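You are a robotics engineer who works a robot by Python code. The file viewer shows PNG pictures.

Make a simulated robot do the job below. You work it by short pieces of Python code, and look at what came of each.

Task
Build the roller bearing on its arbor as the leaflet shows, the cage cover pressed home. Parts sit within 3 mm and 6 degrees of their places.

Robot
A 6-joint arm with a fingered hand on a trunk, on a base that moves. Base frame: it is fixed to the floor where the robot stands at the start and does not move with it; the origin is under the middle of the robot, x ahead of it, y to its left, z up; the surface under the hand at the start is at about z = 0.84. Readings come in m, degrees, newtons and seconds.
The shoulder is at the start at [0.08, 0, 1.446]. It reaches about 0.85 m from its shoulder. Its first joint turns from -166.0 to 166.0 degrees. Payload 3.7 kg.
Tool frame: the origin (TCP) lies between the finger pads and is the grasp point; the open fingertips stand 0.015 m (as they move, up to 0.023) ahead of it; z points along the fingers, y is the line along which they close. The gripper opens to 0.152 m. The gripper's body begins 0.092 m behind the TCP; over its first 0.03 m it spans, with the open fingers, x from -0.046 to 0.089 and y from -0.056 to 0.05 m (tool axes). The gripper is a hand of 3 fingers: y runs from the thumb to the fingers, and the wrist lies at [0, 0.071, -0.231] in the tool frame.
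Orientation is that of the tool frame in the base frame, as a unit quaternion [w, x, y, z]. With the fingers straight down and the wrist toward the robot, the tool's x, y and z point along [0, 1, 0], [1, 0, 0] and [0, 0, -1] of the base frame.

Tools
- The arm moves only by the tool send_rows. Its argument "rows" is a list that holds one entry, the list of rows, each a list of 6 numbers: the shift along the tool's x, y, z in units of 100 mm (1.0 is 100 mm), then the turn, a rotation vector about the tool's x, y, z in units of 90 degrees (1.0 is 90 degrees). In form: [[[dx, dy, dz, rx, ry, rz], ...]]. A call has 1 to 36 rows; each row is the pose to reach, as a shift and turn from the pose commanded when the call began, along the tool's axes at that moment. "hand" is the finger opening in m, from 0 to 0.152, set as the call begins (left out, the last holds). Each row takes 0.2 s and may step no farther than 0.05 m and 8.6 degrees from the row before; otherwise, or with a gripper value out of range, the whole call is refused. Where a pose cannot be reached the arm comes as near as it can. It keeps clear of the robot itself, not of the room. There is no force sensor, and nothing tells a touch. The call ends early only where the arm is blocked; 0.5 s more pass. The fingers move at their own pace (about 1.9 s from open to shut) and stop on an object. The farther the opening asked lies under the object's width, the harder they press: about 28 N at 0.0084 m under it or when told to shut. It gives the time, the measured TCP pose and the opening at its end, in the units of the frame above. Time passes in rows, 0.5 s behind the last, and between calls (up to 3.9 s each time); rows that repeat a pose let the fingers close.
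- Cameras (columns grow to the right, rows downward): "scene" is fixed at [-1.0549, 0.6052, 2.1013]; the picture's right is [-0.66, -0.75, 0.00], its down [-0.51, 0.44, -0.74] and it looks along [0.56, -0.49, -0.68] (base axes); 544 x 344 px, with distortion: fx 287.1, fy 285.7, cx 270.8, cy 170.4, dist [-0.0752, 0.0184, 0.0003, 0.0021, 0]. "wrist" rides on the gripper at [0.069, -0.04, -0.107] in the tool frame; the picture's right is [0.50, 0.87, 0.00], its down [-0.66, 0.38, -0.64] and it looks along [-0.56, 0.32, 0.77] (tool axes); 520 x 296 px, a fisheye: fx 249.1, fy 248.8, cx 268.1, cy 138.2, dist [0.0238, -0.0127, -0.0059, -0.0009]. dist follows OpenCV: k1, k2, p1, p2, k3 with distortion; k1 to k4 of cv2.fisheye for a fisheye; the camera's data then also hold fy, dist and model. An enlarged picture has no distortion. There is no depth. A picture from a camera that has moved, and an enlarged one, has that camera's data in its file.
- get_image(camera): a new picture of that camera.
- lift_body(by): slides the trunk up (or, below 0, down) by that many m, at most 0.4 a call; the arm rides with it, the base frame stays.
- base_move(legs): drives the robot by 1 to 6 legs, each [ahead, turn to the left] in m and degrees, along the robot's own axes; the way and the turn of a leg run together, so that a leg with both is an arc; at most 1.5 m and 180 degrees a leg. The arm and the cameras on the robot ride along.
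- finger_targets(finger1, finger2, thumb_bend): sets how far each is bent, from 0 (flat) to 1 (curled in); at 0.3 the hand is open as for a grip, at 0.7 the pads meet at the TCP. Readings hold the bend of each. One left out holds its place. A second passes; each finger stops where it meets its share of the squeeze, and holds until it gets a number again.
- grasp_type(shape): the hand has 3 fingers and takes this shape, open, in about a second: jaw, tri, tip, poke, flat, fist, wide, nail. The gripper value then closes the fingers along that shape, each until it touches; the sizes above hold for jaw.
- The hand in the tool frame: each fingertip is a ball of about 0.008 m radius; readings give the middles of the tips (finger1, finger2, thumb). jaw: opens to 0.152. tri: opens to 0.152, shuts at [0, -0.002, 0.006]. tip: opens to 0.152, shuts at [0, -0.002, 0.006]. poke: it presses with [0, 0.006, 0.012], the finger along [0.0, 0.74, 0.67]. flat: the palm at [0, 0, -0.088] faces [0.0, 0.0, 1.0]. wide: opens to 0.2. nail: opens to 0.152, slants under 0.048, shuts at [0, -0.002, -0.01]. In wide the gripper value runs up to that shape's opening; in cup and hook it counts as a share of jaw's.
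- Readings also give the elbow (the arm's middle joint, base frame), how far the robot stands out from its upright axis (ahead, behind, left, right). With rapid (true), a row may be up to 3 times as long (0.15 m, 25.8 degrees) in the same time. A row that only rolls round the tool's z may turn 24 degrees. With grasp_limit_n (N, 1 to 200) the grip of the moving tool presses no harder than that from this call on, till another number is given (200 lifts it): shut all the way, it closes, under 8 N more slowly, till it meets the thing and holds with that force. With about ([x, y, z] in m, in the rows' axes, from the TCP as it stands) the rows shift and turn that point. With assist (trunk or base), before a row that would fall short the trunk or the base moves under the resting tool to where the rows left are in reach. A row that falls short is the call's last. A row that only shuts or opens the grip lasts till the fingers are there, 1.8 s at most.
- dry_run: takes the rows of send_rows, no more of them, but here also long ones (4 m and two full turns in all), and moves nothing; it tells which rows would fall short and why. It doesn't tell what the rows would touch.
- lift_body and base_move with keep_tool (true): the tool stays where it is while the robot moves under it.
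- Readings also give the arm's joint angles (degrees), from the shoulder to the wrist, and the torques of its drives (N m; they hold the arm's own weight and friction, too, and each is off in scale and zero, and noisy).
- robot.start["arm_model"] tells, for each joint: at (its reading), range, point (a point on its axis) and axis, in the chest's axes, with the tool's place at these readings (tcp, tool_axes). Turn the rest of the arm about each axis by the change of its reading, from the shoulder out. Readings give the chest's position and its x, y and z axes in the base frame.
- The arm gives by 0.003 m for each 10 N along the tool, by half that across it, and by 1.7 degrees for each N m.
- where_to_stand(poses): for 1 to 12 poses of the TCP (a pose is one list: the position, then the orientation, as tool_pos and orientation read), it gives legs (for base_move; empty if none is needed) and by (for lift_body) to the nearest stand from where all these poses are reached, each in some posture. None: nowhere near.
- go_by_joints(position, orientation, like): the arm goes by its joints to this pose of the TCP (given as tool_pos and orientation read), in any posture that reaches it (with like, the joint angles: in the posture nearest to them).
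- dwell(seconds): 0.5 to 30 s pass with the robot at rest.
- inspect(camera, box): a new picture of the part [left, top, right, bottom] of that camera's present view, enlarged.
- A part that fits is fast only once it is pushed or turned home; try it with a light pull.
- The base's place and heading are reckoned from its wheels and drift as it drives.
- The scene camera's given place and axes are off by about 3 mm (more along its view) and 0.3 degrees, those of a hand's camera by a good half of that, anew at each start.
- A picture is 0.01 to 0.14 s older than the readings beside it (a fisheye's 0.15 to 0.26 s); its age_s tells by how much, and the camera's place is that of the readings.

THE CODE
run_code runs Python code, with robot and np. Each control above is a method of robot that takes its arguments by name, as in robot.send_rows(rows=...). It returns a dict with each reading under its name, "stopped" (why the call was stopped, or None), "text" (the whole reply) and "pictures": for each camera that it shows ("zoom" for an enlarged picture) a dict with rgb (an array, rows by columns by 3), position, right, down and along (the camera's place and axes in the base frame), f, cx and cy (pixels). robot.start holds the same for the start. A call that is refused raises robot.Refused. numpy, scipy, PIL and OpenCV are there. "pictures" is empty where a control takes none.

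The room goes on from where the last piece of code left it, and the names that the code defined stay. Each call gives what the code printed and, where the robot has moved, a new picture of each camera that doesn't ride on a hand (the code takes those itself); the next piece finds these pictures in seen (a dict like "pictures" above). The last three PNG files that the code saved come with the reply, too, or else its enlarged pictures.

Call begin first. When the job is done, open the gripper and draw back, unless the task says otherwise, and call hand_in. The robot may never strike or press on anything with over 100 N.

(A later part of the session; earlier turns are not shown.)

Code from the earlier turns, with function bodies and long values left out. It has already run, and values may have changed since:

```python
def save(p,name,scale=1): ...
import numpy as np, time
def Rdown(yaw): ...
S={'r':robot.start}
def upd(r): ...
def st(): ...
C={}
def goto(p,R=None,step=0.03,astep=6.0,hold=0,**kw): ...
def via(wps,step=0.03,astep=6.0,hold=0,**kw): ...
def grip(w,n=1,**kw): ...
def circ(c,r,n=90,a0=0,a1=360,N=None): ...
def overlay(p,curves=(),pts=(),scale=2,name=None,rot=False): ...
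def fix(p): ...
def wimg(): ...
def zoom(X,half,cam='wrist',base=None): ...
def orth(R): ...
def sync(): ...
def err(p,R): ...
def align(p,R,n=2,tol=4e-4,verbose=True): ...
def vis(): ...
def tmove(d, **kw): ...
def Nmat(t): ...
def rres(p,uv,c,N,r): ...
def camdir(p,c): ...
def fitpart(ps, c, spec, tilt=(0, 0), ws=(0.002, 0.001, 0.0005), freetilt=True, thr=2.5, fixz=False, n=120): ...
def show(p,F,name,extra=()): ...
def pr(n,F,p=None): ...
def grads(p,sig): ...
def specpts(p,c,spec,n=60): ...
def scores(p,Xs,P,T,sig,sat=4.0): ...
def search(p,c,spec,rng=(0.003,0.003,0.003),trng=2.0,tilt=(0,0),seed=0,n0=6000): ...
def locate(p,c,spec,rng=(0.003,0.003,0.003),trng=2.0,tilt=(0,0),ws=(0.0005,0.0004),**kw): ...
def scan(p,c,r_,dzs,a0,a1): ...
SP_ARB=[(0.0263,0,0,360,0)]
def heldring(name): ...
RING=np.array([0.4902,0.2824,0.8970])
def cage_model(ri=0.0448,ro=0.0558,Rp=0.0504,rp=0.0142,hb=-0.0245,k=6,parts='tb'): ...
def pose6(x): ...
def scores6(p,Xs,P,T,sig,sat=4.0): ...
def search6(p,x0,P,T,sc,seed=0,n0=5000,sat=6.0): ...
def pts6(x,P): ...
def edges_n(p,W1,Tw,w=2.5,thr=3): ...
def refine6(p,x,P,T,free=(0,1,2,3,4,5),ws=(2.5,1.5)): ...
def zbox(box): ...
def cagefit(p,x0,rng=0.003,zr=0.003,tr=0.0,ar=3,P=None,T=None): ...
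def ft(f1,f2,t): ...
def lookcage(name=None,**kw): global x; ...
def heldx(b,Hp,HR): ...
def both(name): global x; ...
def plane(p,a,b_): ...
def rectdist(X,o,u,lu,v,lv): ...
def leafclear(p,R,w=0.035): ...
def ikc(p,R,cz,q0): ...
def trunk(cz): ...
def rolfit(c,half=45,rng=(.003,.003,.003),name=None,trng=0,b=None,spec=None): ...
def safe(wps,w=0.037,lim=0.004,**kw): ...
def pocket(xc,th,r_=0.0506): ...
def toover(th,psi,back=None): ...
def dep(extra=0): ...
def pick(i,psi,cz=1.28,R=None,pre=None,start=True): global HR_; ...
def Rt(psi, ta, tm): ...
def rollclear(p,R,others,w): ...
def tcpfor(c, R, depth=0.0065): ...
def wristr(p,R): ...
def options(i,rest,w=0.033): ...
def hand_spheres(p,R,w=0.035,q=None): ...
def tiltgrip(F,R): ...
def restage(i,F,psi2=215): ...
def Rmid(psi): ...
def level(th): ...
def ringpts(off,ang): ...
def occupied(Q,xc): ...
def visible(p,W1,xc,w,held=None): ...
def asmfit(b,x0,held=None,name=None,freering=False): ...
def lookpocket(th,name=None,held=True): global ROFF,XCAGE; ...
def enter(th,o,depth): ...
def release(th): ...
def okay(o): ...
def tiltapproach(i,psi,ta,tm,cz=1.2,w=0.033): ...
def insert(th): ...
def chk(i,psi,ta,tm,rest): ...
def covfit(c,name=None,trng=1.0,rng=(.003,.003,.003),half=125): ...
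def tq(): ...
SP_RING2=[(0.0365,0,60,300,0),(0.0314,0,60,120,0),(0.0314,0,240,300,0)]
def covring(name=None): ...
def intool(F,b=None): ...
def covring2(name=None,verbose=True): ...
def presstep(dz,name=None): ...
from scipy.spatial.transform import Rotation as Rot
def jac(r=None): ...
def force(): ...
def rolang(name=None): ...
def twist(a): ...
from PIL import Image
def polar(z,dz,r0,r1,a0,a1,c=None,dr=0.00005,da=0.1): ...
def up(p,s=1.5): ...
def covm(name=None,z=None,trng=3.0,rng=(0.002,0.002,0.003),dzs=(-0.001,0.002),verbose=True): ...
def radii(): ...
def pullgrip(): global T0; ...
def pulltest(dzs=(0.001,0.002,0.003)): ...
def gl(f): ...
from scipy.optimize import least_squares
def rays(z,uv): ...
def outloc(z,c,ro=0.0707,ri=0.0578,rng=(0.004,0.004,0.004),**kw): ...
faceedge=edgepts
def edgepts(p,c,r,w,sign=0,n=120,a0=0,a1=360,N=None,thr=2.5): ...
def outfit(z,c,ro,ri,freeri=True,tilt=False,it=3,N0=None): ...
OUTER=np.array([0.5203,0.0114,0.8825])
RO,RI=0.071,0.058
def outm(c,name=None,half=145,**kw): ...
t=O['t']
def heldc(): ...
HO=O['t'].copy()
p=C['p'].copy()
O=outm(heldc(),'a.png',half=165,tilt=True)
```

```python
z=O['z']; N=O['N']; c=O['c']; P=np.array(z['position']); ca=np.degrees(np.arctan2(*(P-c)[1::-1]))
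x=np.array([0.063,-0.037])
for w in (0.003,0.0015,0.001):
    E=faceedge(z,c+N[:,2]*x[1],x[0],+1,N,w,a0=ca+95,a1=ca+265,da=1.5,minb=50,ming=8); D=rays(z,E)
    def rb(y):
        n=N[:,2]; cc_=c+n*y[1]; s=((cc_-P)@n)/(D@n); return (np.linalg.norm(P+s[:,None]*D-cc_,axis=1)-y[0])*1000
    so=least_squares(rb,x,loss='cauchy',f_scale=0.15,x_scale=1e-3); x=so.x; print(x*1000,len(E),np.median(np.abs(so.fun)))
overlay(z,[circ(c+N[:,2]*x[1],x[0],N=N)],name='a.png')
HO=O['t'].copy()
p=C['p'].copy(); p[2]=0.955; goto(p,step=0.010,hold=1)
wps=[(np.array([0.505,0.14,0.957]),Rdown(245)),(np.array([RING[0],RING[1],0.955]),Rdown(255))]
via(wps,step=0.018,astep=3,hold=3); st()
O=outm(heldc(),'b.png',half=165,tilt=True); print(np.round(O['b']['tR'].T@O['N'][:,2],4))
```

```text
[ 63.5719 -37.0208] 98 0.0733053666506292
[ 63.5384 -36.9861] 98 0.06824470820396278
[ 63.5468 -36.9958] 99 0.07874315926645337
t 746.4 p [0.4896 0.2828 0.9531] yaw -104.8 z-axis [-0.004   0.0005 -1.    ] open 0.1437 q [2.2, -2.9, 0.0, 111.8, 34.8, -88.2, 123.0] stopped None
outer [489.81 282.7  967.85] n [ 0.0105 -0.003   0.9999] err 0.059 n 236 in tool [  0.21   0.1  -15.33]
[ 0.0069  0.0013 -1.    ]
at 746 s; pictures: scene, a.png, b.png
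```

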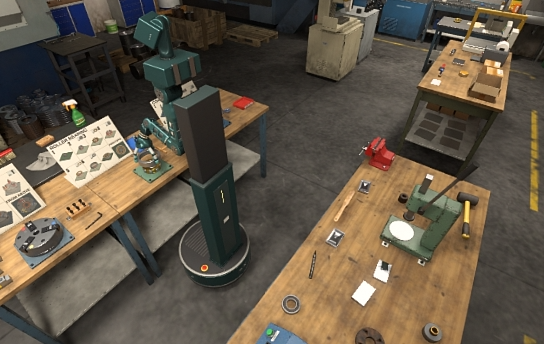

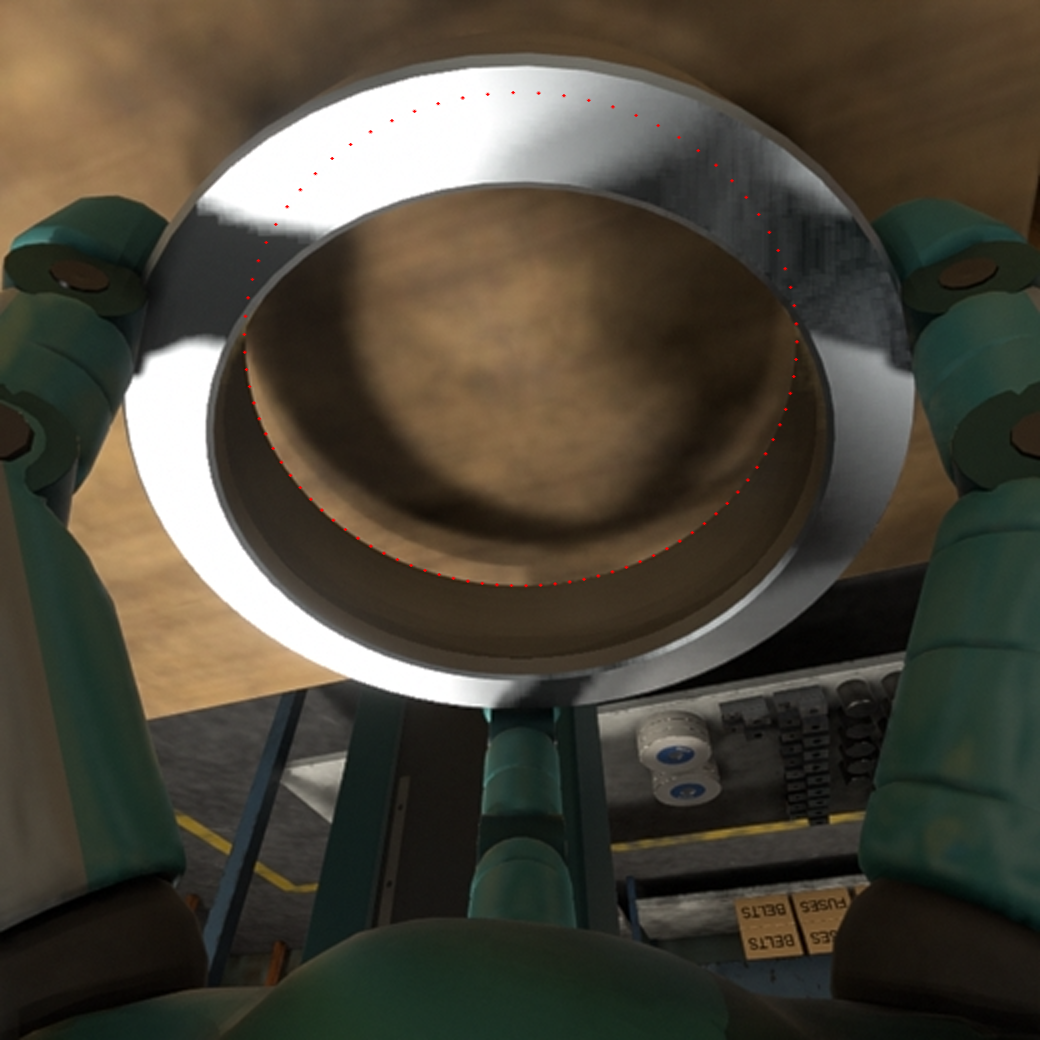

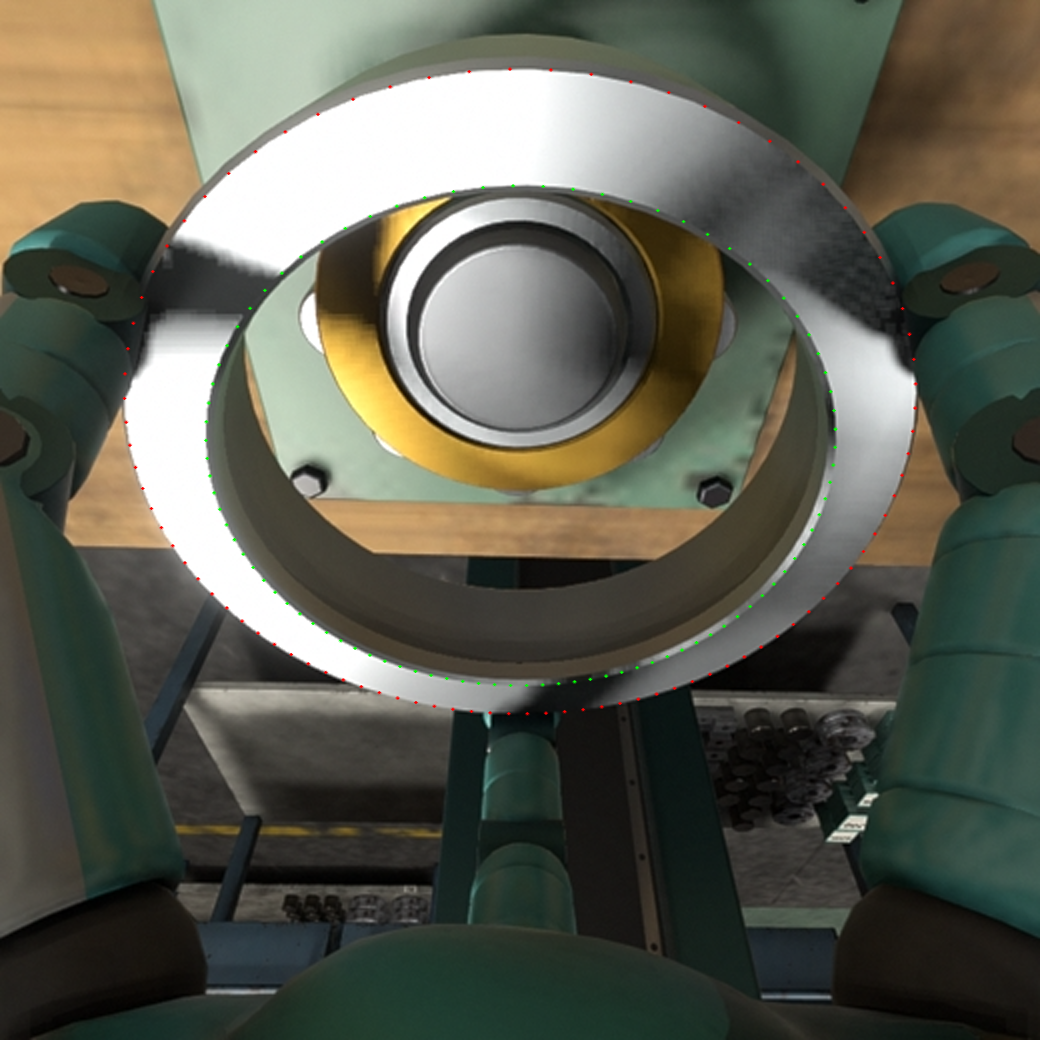

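```python
def outring(name=None):
    b=wimg(); z=zoom(b['tp']+b['tR']@HO,165,base=b)
    O=outloc(z,b['tp']+b['tR']@HO,RO,RI,rng=(0.002,0.002,0.002),freeri=False,tilt=True); O['t']=b['tR'].T@(O['c']-b['tp']); O['b']=b
    z2_=zoom(RING,85,base=b)
    G=locate(z2_,RING,SP_RING2,rng=(0.003,0.003,0.003),trng=0.0)
    G2=outfit(z2_,G['c'],0.0365,0.0314,freeri=False)
    Fc=locate(z2_,G['c']+np.array([0,0,-0.0012]),[(0.0555,0,110,250,0),(0.03975,0,0,360,0)],rng=(0.001,0.001,0.0006),trng=0.0)
    top=O['c']-G2['c']; bot=top-O['N'][:,2]*0.038
    print('top',np.round(top*1000,2),'foot',np.round(bot*1000,2),'n',np.round(O['N'][:2,2],4),'in tool',np.round(O['t']*1000,1),'| ring fits differ',np.round((G['c']-G2['c'])*1000,2),G2['n'],'cover',np.round((Fc['c']-G['c'])*1000,2),'F',np.round(force(),1))
    if name: overlay(z,O['curves']+G2['curves'],name=name)
    return O,top,bot
def tiltby(n,k=1.0):
    ax=np.cross(n,[0,0,1.]); return Rot.from_rotvec(ax*k).as_matrix()
O,top,bot=outring()
goto(np.array([C['p'][0],C['p'][1],0.935]),tiltby(O['N'][:,2],0.7)@C['R'],step=0.006,hold=3); st()
T0=np.array(S['r']['joint torques'])
O,top,bot=outring()
p=C['p'].copy(); p[:2]-=bot[:2]; p[2]-=bot[2]-0.002; goto(p,step=0.004,hold=3); st()
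O,top,bot=outring('a.png')
```

```text
top [-1.02 -1.   70.94] foot [-1.42 -0.89 32.94] n [ 0.0106 -0.003 ] in tool [  0.2   0.1 -15.2] | ring fits differ [-0.2  -0.02 -0.17] 278 cover [ 0.04  0.06 -1.11] F [-5.1 -2.3 16.5]
t 748.3 p [0.4896 0.2827 0.9341] yaw -104.9 z-axis [ 0.0079 -0.001  -1.    ] open 0.1437 q [2.1, -3.8, 0.0, 108.5, 34.7, -84.2, 120.4] stopped None
top [-0.9  -1.06 51.83] foot [-0.77 -1.07 13.83] n [-0.0035  0.0001] in tool [  0.2   0.1 -15.2] | ring fits differ [-0.19 -0.   -0.2 ] 233 cover [-1.03  0.07 -2.3 ] F [0. 0. 0.]
t 750.0 p [0.4921 0.2829 0.9228] yaw -104.9 z-axis [ 0.0079 -0.001  -1.    ] open 0.1437 q [2.1, -3.7, 0.0, 106.1, 34.9, -82.4, 119.0] stopped None
top [ 0.98 -0.87 41.37] foot [ 1.11 -0.82  3.37] n [-0.0035 -0.0013] in tool [  0.2   0.1 -15.2] | ring fits differ [-0.11 -0.02 -0.08] 242 cover [-1.    0.06 -2.18] F [-0.5  0.  -0. ]
at 750 s; pictures: scene, a.png
```

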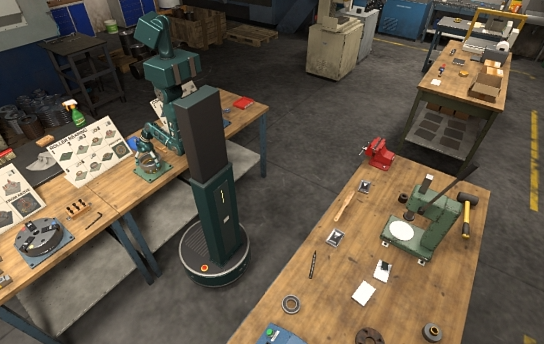

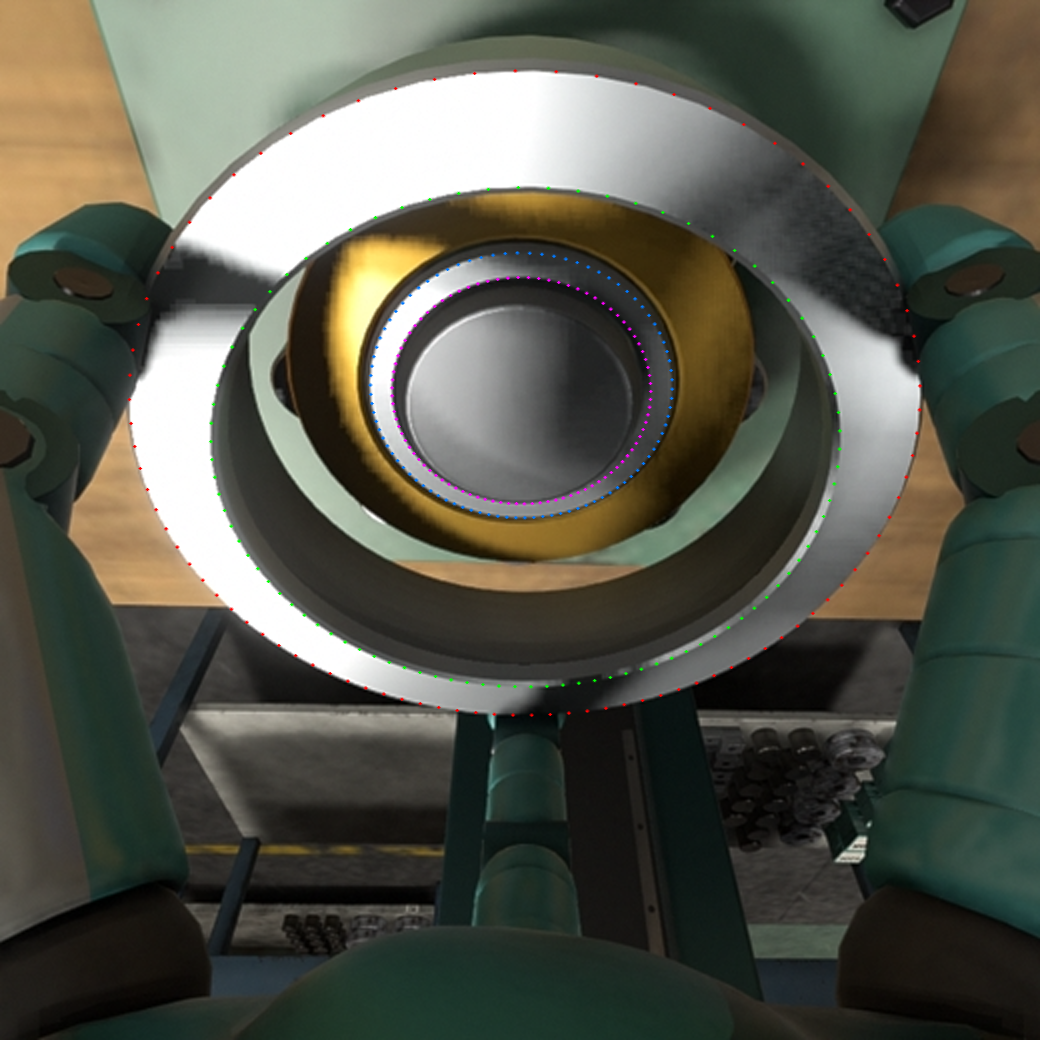

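```python
p=C['p'].copy(); p[:2]-=bot[:2]*0.9; p[2]-=bot[2]+0.0045; goto(p,step=0.003,hold=3)
O,top,bot=outring()
for k in range(3):
    if np.linalg.norm(bot[:2])<0.0005: break
    p=C['p'].copy(); p[:2]-=bot[:2]*0.7; goto(p,step=0.003,hold=2)
    O,top,bot=outring()
O,top,bot=outring('a.png')
zs=zoom(RING,20,cam='scene'); save(zs,'c.png',2)
```

```text
top [-0.5  -0.28 32.09] foot [-0.35 -0.21 -5.91] n [-0.0038 -0.0019] in tool [  0.3   0.1 -15.2] | ring fits differ [-0.05 -0.01 -0.07] 230 cover [-1.04  0.11 -2.17] F [-0.4 -0.2  0.6]
top [-0.49 -0.3  32.09] foot [-0.35 -0.21 -5.91] n [-0.0037 -0.0022] in tool [  0.3   0.1 -15.2] | ring fits differ [-0.05 -0.02 -0.06] 226 cover [-1.03  0.12 -2.17] F [-0.4 -0.2  0.6]
at 752 s; pictures: scene, a.png, c.png
```

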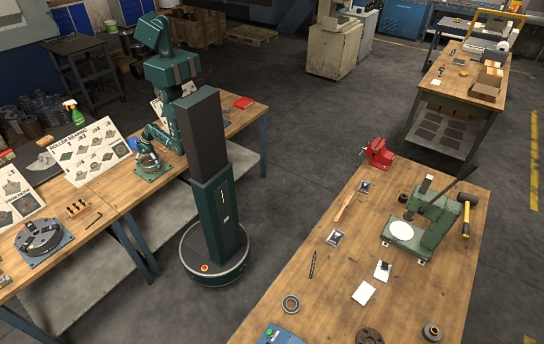

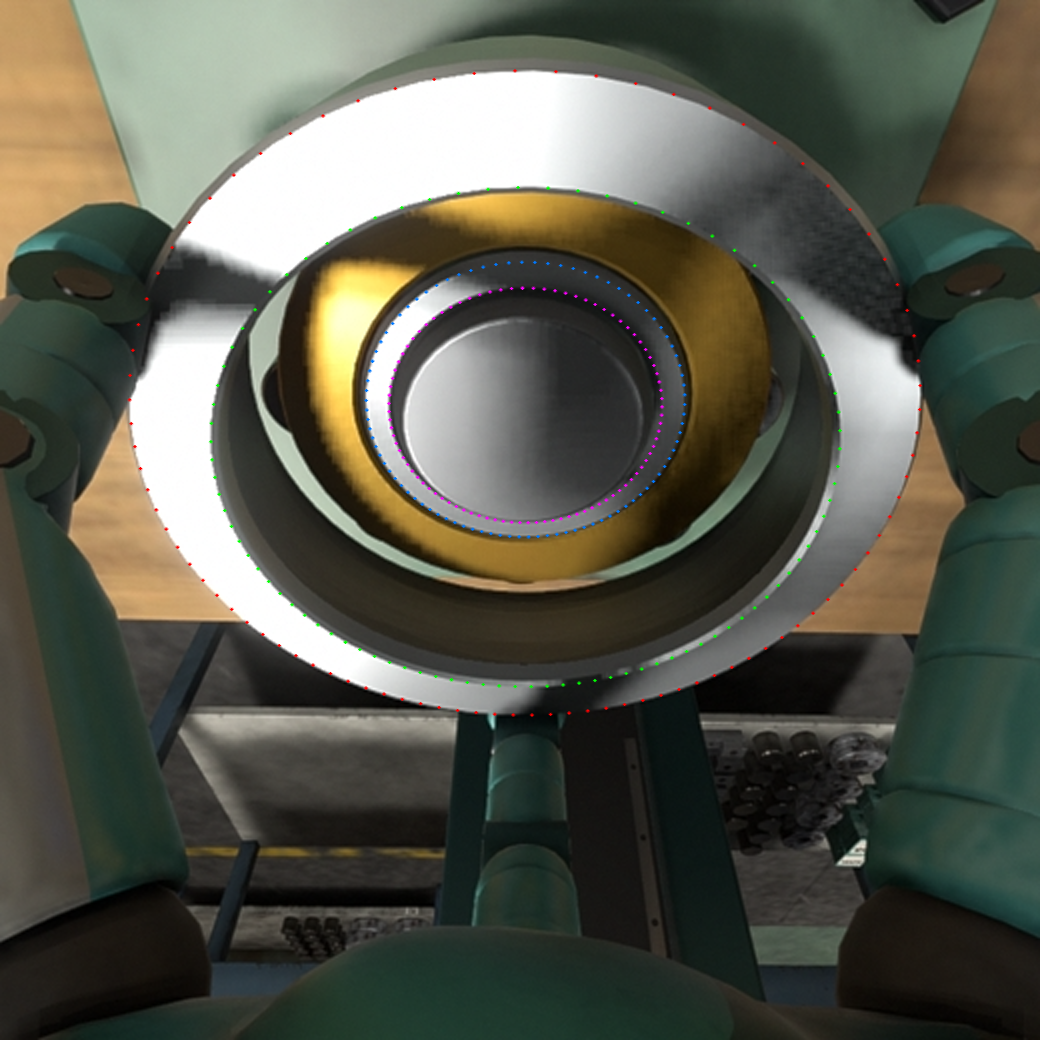

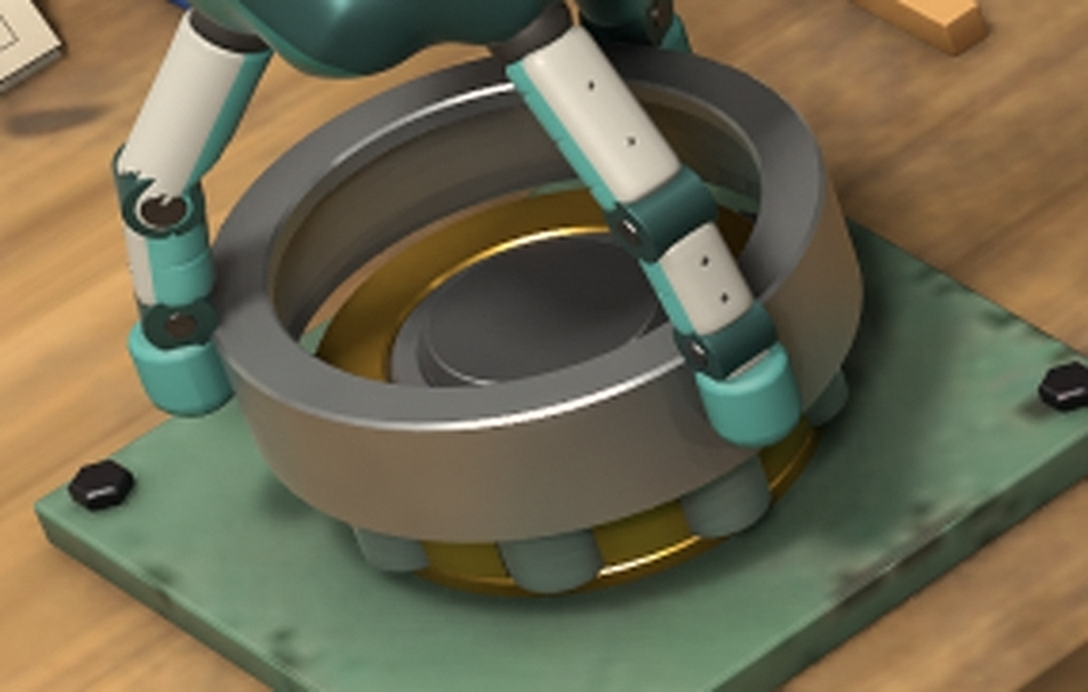

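```python
def down(n,dz=0.002,lim=8,k=0.4,zend=0.0):
    global O,top,bot
    for i in range(n):
        p=C['p'].copy(); e=(bot[:2]+top[:2])/2
        p[:2]-=e*k; p[2]-=min(dz,max(top[2]-zend,0.0005)); goto(p,step=0.001,hold=2)
        O,top,bot=outring('a.png'); f=force()
        if np.linalg.norm(f)>lim or S['r']['stopped'] or top[2]<zend+0.0004: break
down(5)
```

```text
top [-0.79  0.28 30.76] foot [-0.66  0.24 -7.24] n [-0.0035  0.001 ] in tool [  0.3   0.1 -15.2] | ring fits differ [-0.08 -0.02 -0.11] 221 cover [-1.06  0.09 -2.18] F [-0.8 -0.5  0.7]
top [-1.39 -0.65 28.64] foot [-1.33 -0.58 -9.36] n [-0.0016 -0.0018] in tool [  0.3   0.2 -15.2] | ring fits differ [-0.08 -0.02 -0.09] 211 cover [-0.8  -0.09 -1.78] F [-0.9  0.2 -0.4]
top [-0.07 -0.   25.52] foot [  0.06   0.03 -12.48] n [-0.0034 -0.0009] in tool [  0.3   0.2 -15.1] | ring fits differ [ 0.01 -0.01  0.  ] 203 cover [-0.92 -0.12 -1.83] F [-0.8 -0.1  1.2]
top [-0.34  1.14 24.25] foot [ -0.23   1.14 -13.75] n [-0.003   0.0001] in tool [  0.3   0.2 -15.2] | ring fits differ [-0.02 -0.03 -0.02] 196 cover [-0.76 -0.22 -1.66] F [-1.3 -0.1  1. ]
top [ 0.5   0.84 23.2 ] foot [  0.6    0.84 -14.8 ] n [-0.0027  0.0002] in tool [  0.3   0.2 -15.2] | ring fits differ [ 0.01 -0.03  0.  ] 206 cover [-0.75 -0.23 -1.62] F [-1.  -0.6  0.6]
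at 760 s; pictures: scene, a.png
```

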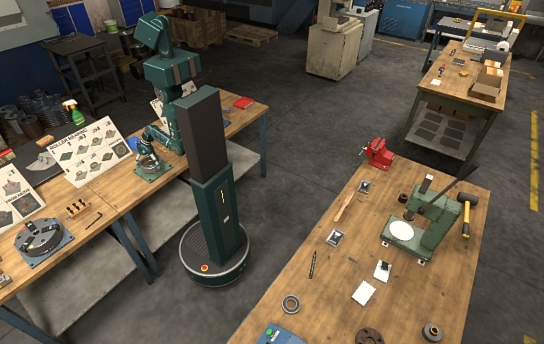

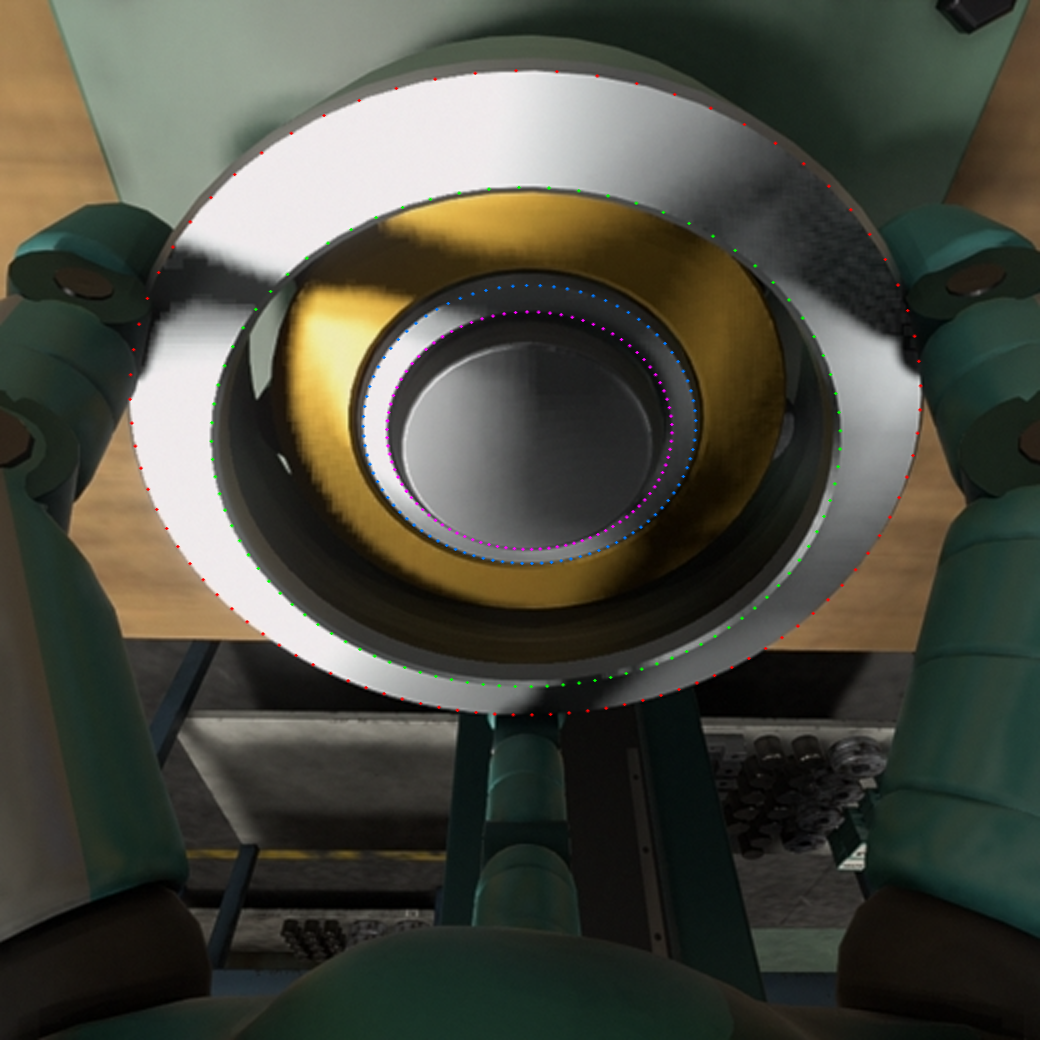

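```python
down(7,dz=0.003,k=0.5,zend=0.0072)
for k in range(5):
    if np.linalg.norm(top[:2])<0.0004: break
    p=C['p'].copy(); p[:2]-=top[:2]*0.6; goto(p,step=0.003,hold=2)
    O,top,bot=outring('a.png')
```

```text
top [-0.23 -0.16 20.38] foot [ -0.11  -0.18 -17.62] n [-0.0032  0.0008] in tool [  0.3   0.2 -15.2] | ring fits differ [ 0.04 -0.02  0.03] 193 cover [-0.81 -0.22 -1.68] F [-0.   0.1  0. ]
top [-0.33 -1.25 16.43] foot [ -0.28  -1.24 -21.57] n [-0.0012 -0.0001] in tool [  0.3   0.2 -15.1] | ring fits differ [-0.02 -0.02 -0.01] 181 cover [-0.68 -0.2  -1.52] F [-0.7 -0.4  0.7]
top [ 0.04 -0.64 14.16] foot [  0.17  -0.69 -23.84] n [-0.0036  0.0015] in tool [  0.3   0.2 -15.1] | ring fits differ [ 0.05 -0.03  0.05] 176 cover [-0.71 -0.28 -1.56] F [-0.8 -0.   0.5]
top [ 0.01  0.25 10.77] foot [  0.11   0.24 -27.23] n [-0.0026  0.0004] in tool [  0.3   0.3 -15.1] | ring fits differ [ 0.02 -0.04  0.05] 158 cover [-0.68 -0.27 -1.49] F [-0.9 -0.4  1.1]
top [-0.37  0.14  8.26] foot [ -0.25   0.16 -29.74] n [-0.0031 -0.0005] in tool [  0.3   0.3 -15.1] | ring fits differ [ 0.05 -0.04  0.08] 151 cover [-0.77 -0.18 -1.57] F [-1.8 -1.7  2.3]
top [ 0.26 -0.15  7.2 ] foot [  0.47  -0.09 -30.8 ] n [-0.0055 -0.0017] in tool [  0.4   0.3 -15.1] | ring fits differ [ 0.07 -0.03  0.08] 153 cover [-0.92 -0.07 -1.74] F [-0.6 -0.   0.5]
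at 769 s; pictures: scene, a.png
```

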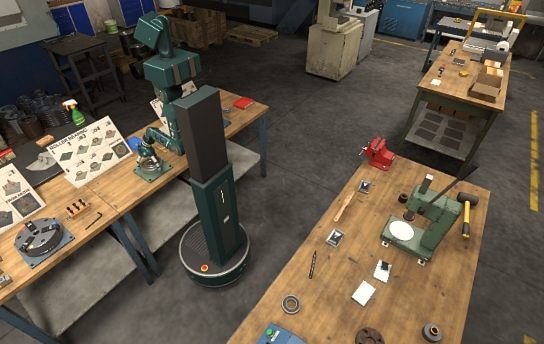

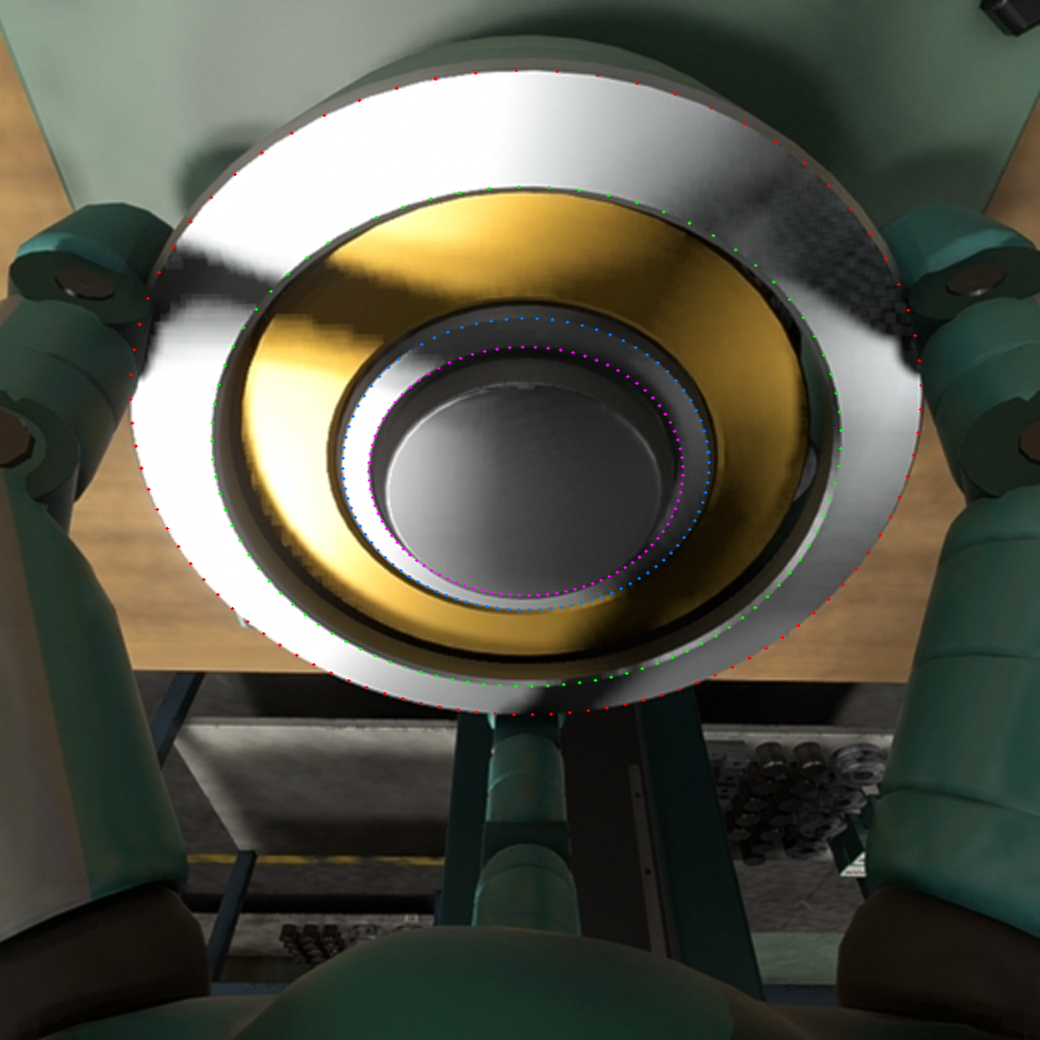

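```python
def down2(n,dz=0.0015,lim=6):
    global O,top,bot
    for i in range(n):
        p=C['p'].copy(); p[:2]-=top[:2]*0.3; p[2]-=dz; goto(p,step=0.0008,hold=2)
        O,top,bot=outring('a.png'); f=force()
        if np.linalg.norm(f)>lim or S['r']['stopped']: break
down2(7)
```

```text
top [0.83 0.13 5.07] foot [  0.99   0.11 -32.93] n [-0.0042  0.0006] in tool [  0.4   0.3 -15.1] | ring fits differ [ 0.05 -0.04  0.08] 153 cover [-0.78 -0.2  -1.61] F [-0.8 -0.1  0.9]
top [ 0.66 -0.39  3.57] foot [  0.86  -0.37 -34.43] n [-0.0053 -0.0003] in tool [  0.4   0.3 -15.1] | ring fits differ [ 0.08 -0.03  0.1 ] 147 cover [-0.93 -0.06 -1.74] F [-0.4  0.3  0.5]
top [-0.28 -0.11  2.02] foot [ -0.13  -0.13 -35.98] n [-0.004   0.0003] in tool [  0.4   0.3 -15.1] | ring fits differ [ 0.02 -0.04  0.06] 145 cover [-0.74 -0.12 -1.53] F [-0.9 -0.   1.3]
top [0.42 0.11 1.1 ] foot [  0.61   0.18 -36.9 ] n [-0.005  -0.0018] in tool [  0.4   0.3 -15.1] | ring fits differ [ 0.07 -0.01  0.07] 154 cover [-0.87  0.   -1.63] F [-0.6 -0.2  0.5]
top [-0.25 -0.12 -0.23] foot [ -0.31  -0.21 -38.23] n [0.0017 0.0023] in tool [  0.4   0.3 -15.2] | ring fits differ [ 0.01 -0.06  0.07] 155 cover [-0.59 -0.16 -1.4 ] F [-0.   0.5 -3.5]
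top [-0.51  0.31 -0.34] foot [ -0.61   0.23 -38.34] n [0.0026 0.0021] in tool [  0.4   0.3 -15.3] | ring fits differ [ 0.02 -0.04  0.06] 157 cover [-0.68 -0.11 -1.44] F [ 0.3  1.9 -7.8]
at 777 s; pictures: scene, a.png
```

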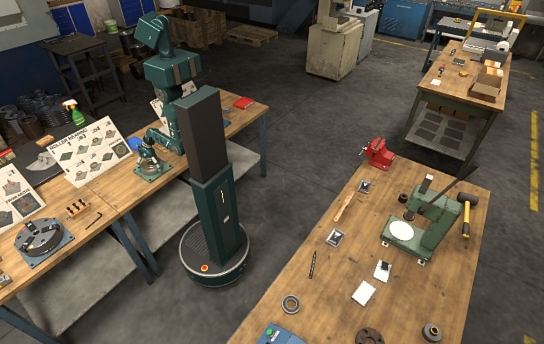

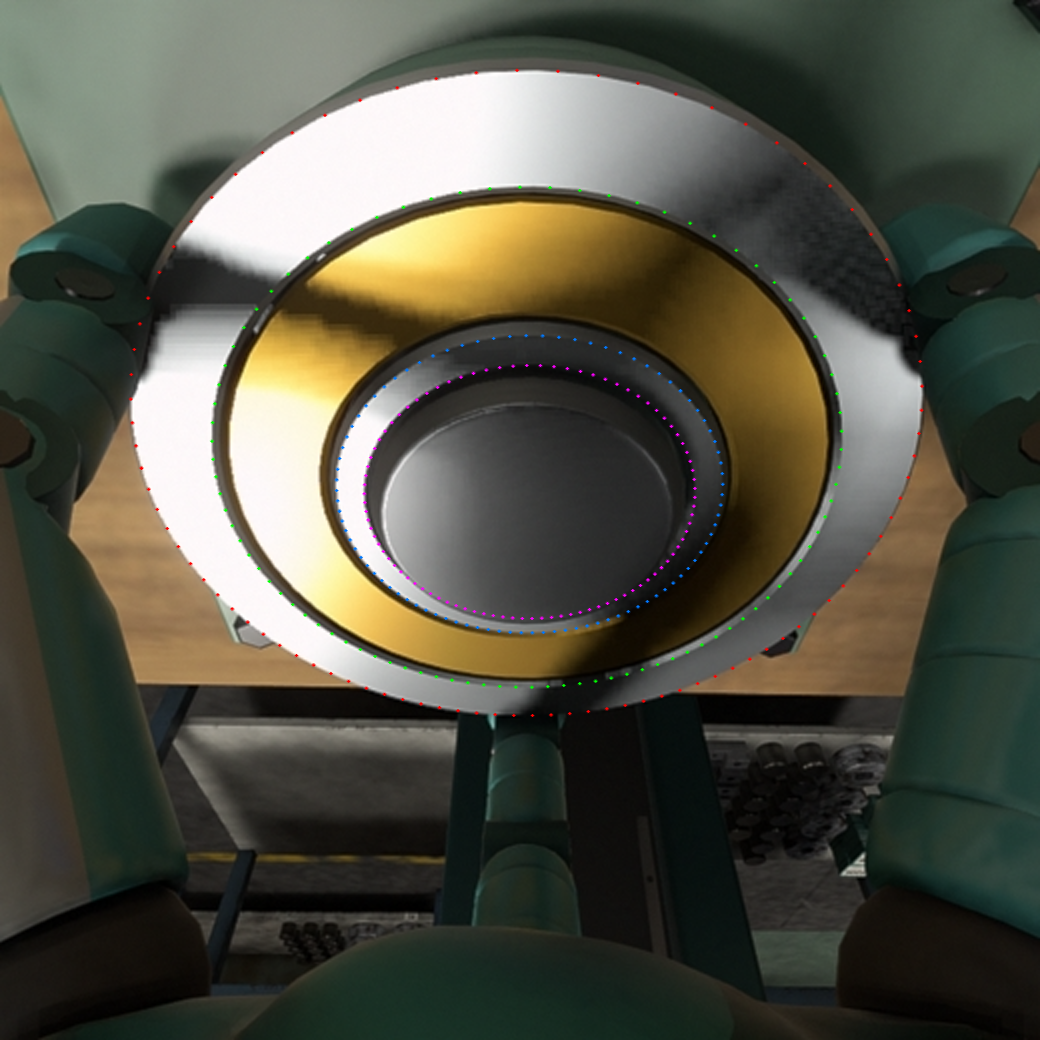

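```python
grip(0.141,2); print(radii(),np.round(force(),1))
grip(0.150,2); print(radii(),np.round(force(),1))
grip(0.172,2); print(radii(),np.round(force(),1))
p=C['p'].copy(); p[2]+=0.045; goto(p,Rdown(255),step=0.008,hold=3); st()
def final(name=None):
    b=wimg(); z=zoom(RING,135,base=b)
    O=outloc(z,RING,RO,RI,freeri=False,tilt=True)
    G=locate(z,RING,SP_RING2,rng=(0.003,0.003,0.003),trng=0.0); G2=outfit(z,G['c'],0.0365,0.0314,freeri=False,tilt=False)
    Fc=outfit(z,G2['c']+np.array([0,0,-0.0012]),0.0555,0.03975,freeri=False,tilt=True)
    A=locate(z,G2['c']+np.array([0,0,0.007]),SP_ARB,rng=(0.002,0.002,0.002),trng=0.0)
    print('rel. inner ring: outer',np.round((O['c']-G2['c'])*1000,2),np.round(O['N'][:2,2],4),'cover',np.round((Fc['c']-G2['c'])*1000,2),np.round(Fc['N'][:2,2],4),Fc['n'],'arbor',np.round((A['c']-G2['c'])*1000,2),'ring',np.round(G2['c'],4))
    if name: overlay(z,O['curves']+Fc['curves']+G2['curves'],name=name)
    return z
zfin=final('a.png'); save(zfin,'b.png',2)
zs=zoom(RING,20,cam='scene'); save(zs,'c.png',2)
```

```text
[77.2 78.1 78.6] [-0.4  1.3 -7. ]
[80.5 81.9 80.6] [  3.1   1.8 -19.2]
[93.8 94.2 94.2] [  1.6   1.1 -16.4]
t 782.5 p [0.4893 0.2837 0.9257] yaw -104.8 z-axis [ 0.0017 -0.0022 -1.    ] open 0.1732 q [1.8, -3.4, 0.0, 106.1, 34.7, -82.9, 119.6] stopped None
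rel. inner ring: outer [-0.64  0.25 -0.66] [0.0045 0.0019] cover [-0.19  0.05 -1.36] [0.0032 0.002 ] 223 arbor [2.19 0.78 8.84] ring [0.4907 0.2841 0.8964]
at 783 s; pictures: scene, a.png, b.png, c.png
```

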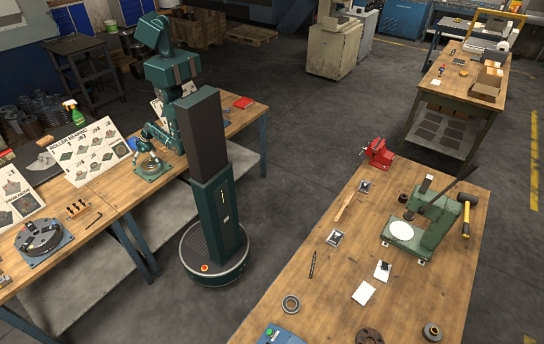

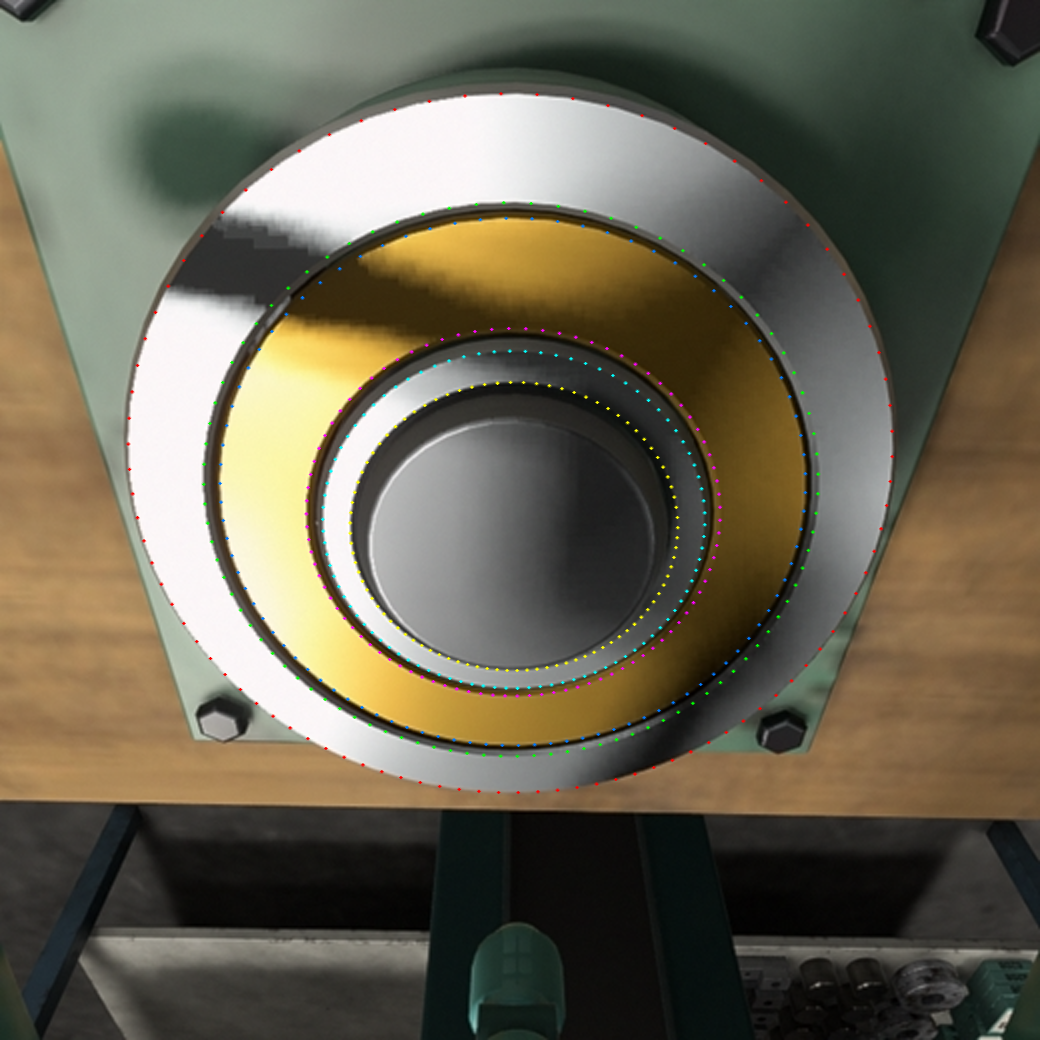

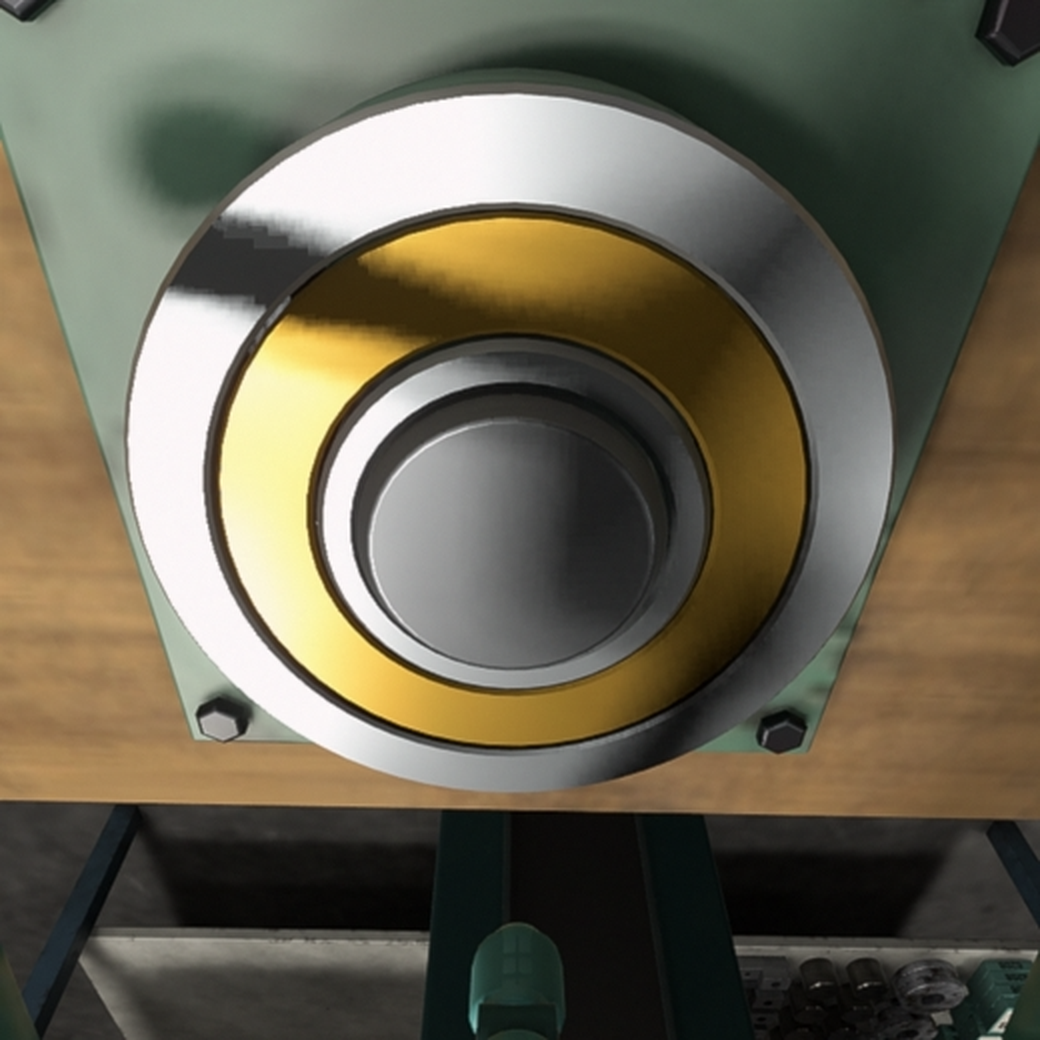

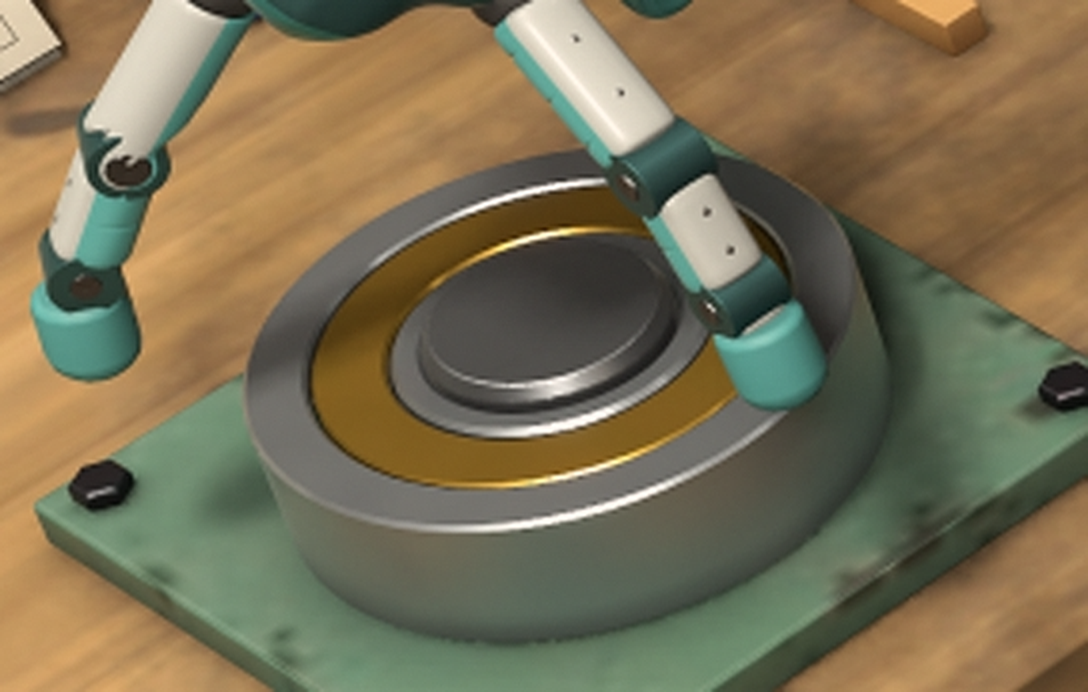

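```python
p=C['p'].copy(); p[2]=1.0; goto(p,step=0.015,hold=1)
upd(robot.grasp_type(shape='jaw'))
goto(np.array([0.50,0.27,1.06]),Rdown(235),step=0.015,hold=3); st()
b=wimg(); save(b,'a.png',2)
zs=zoom(np.array([0.58,0.27,0.87]),70,cam='scene'); save(zs,'b.png',2)
sc=robot.get_image(camera='scene')['pictures']['scene']['rgb']; s_0=robot.start['pictures']['scene']['rgb']
pair=np.vstack([s_0[60:300,0:280],sc[60:300,0:280]]); Image.fromarray(pair).resize((840,1440),Image.BICUBIC).save('c.png')
```

```text
t 786.7 p [0.4988 0.2698 1.0582] yaw -124.8 z-axis [ 0.0025  0.0013 -1.    ] open 0.1524 q [2.1, 2.2, 0.0, 130.9, 26.2, -100.1, 149.9] stopped None
at 787 s; pictures: scene, a.png, b.png, c.png
```

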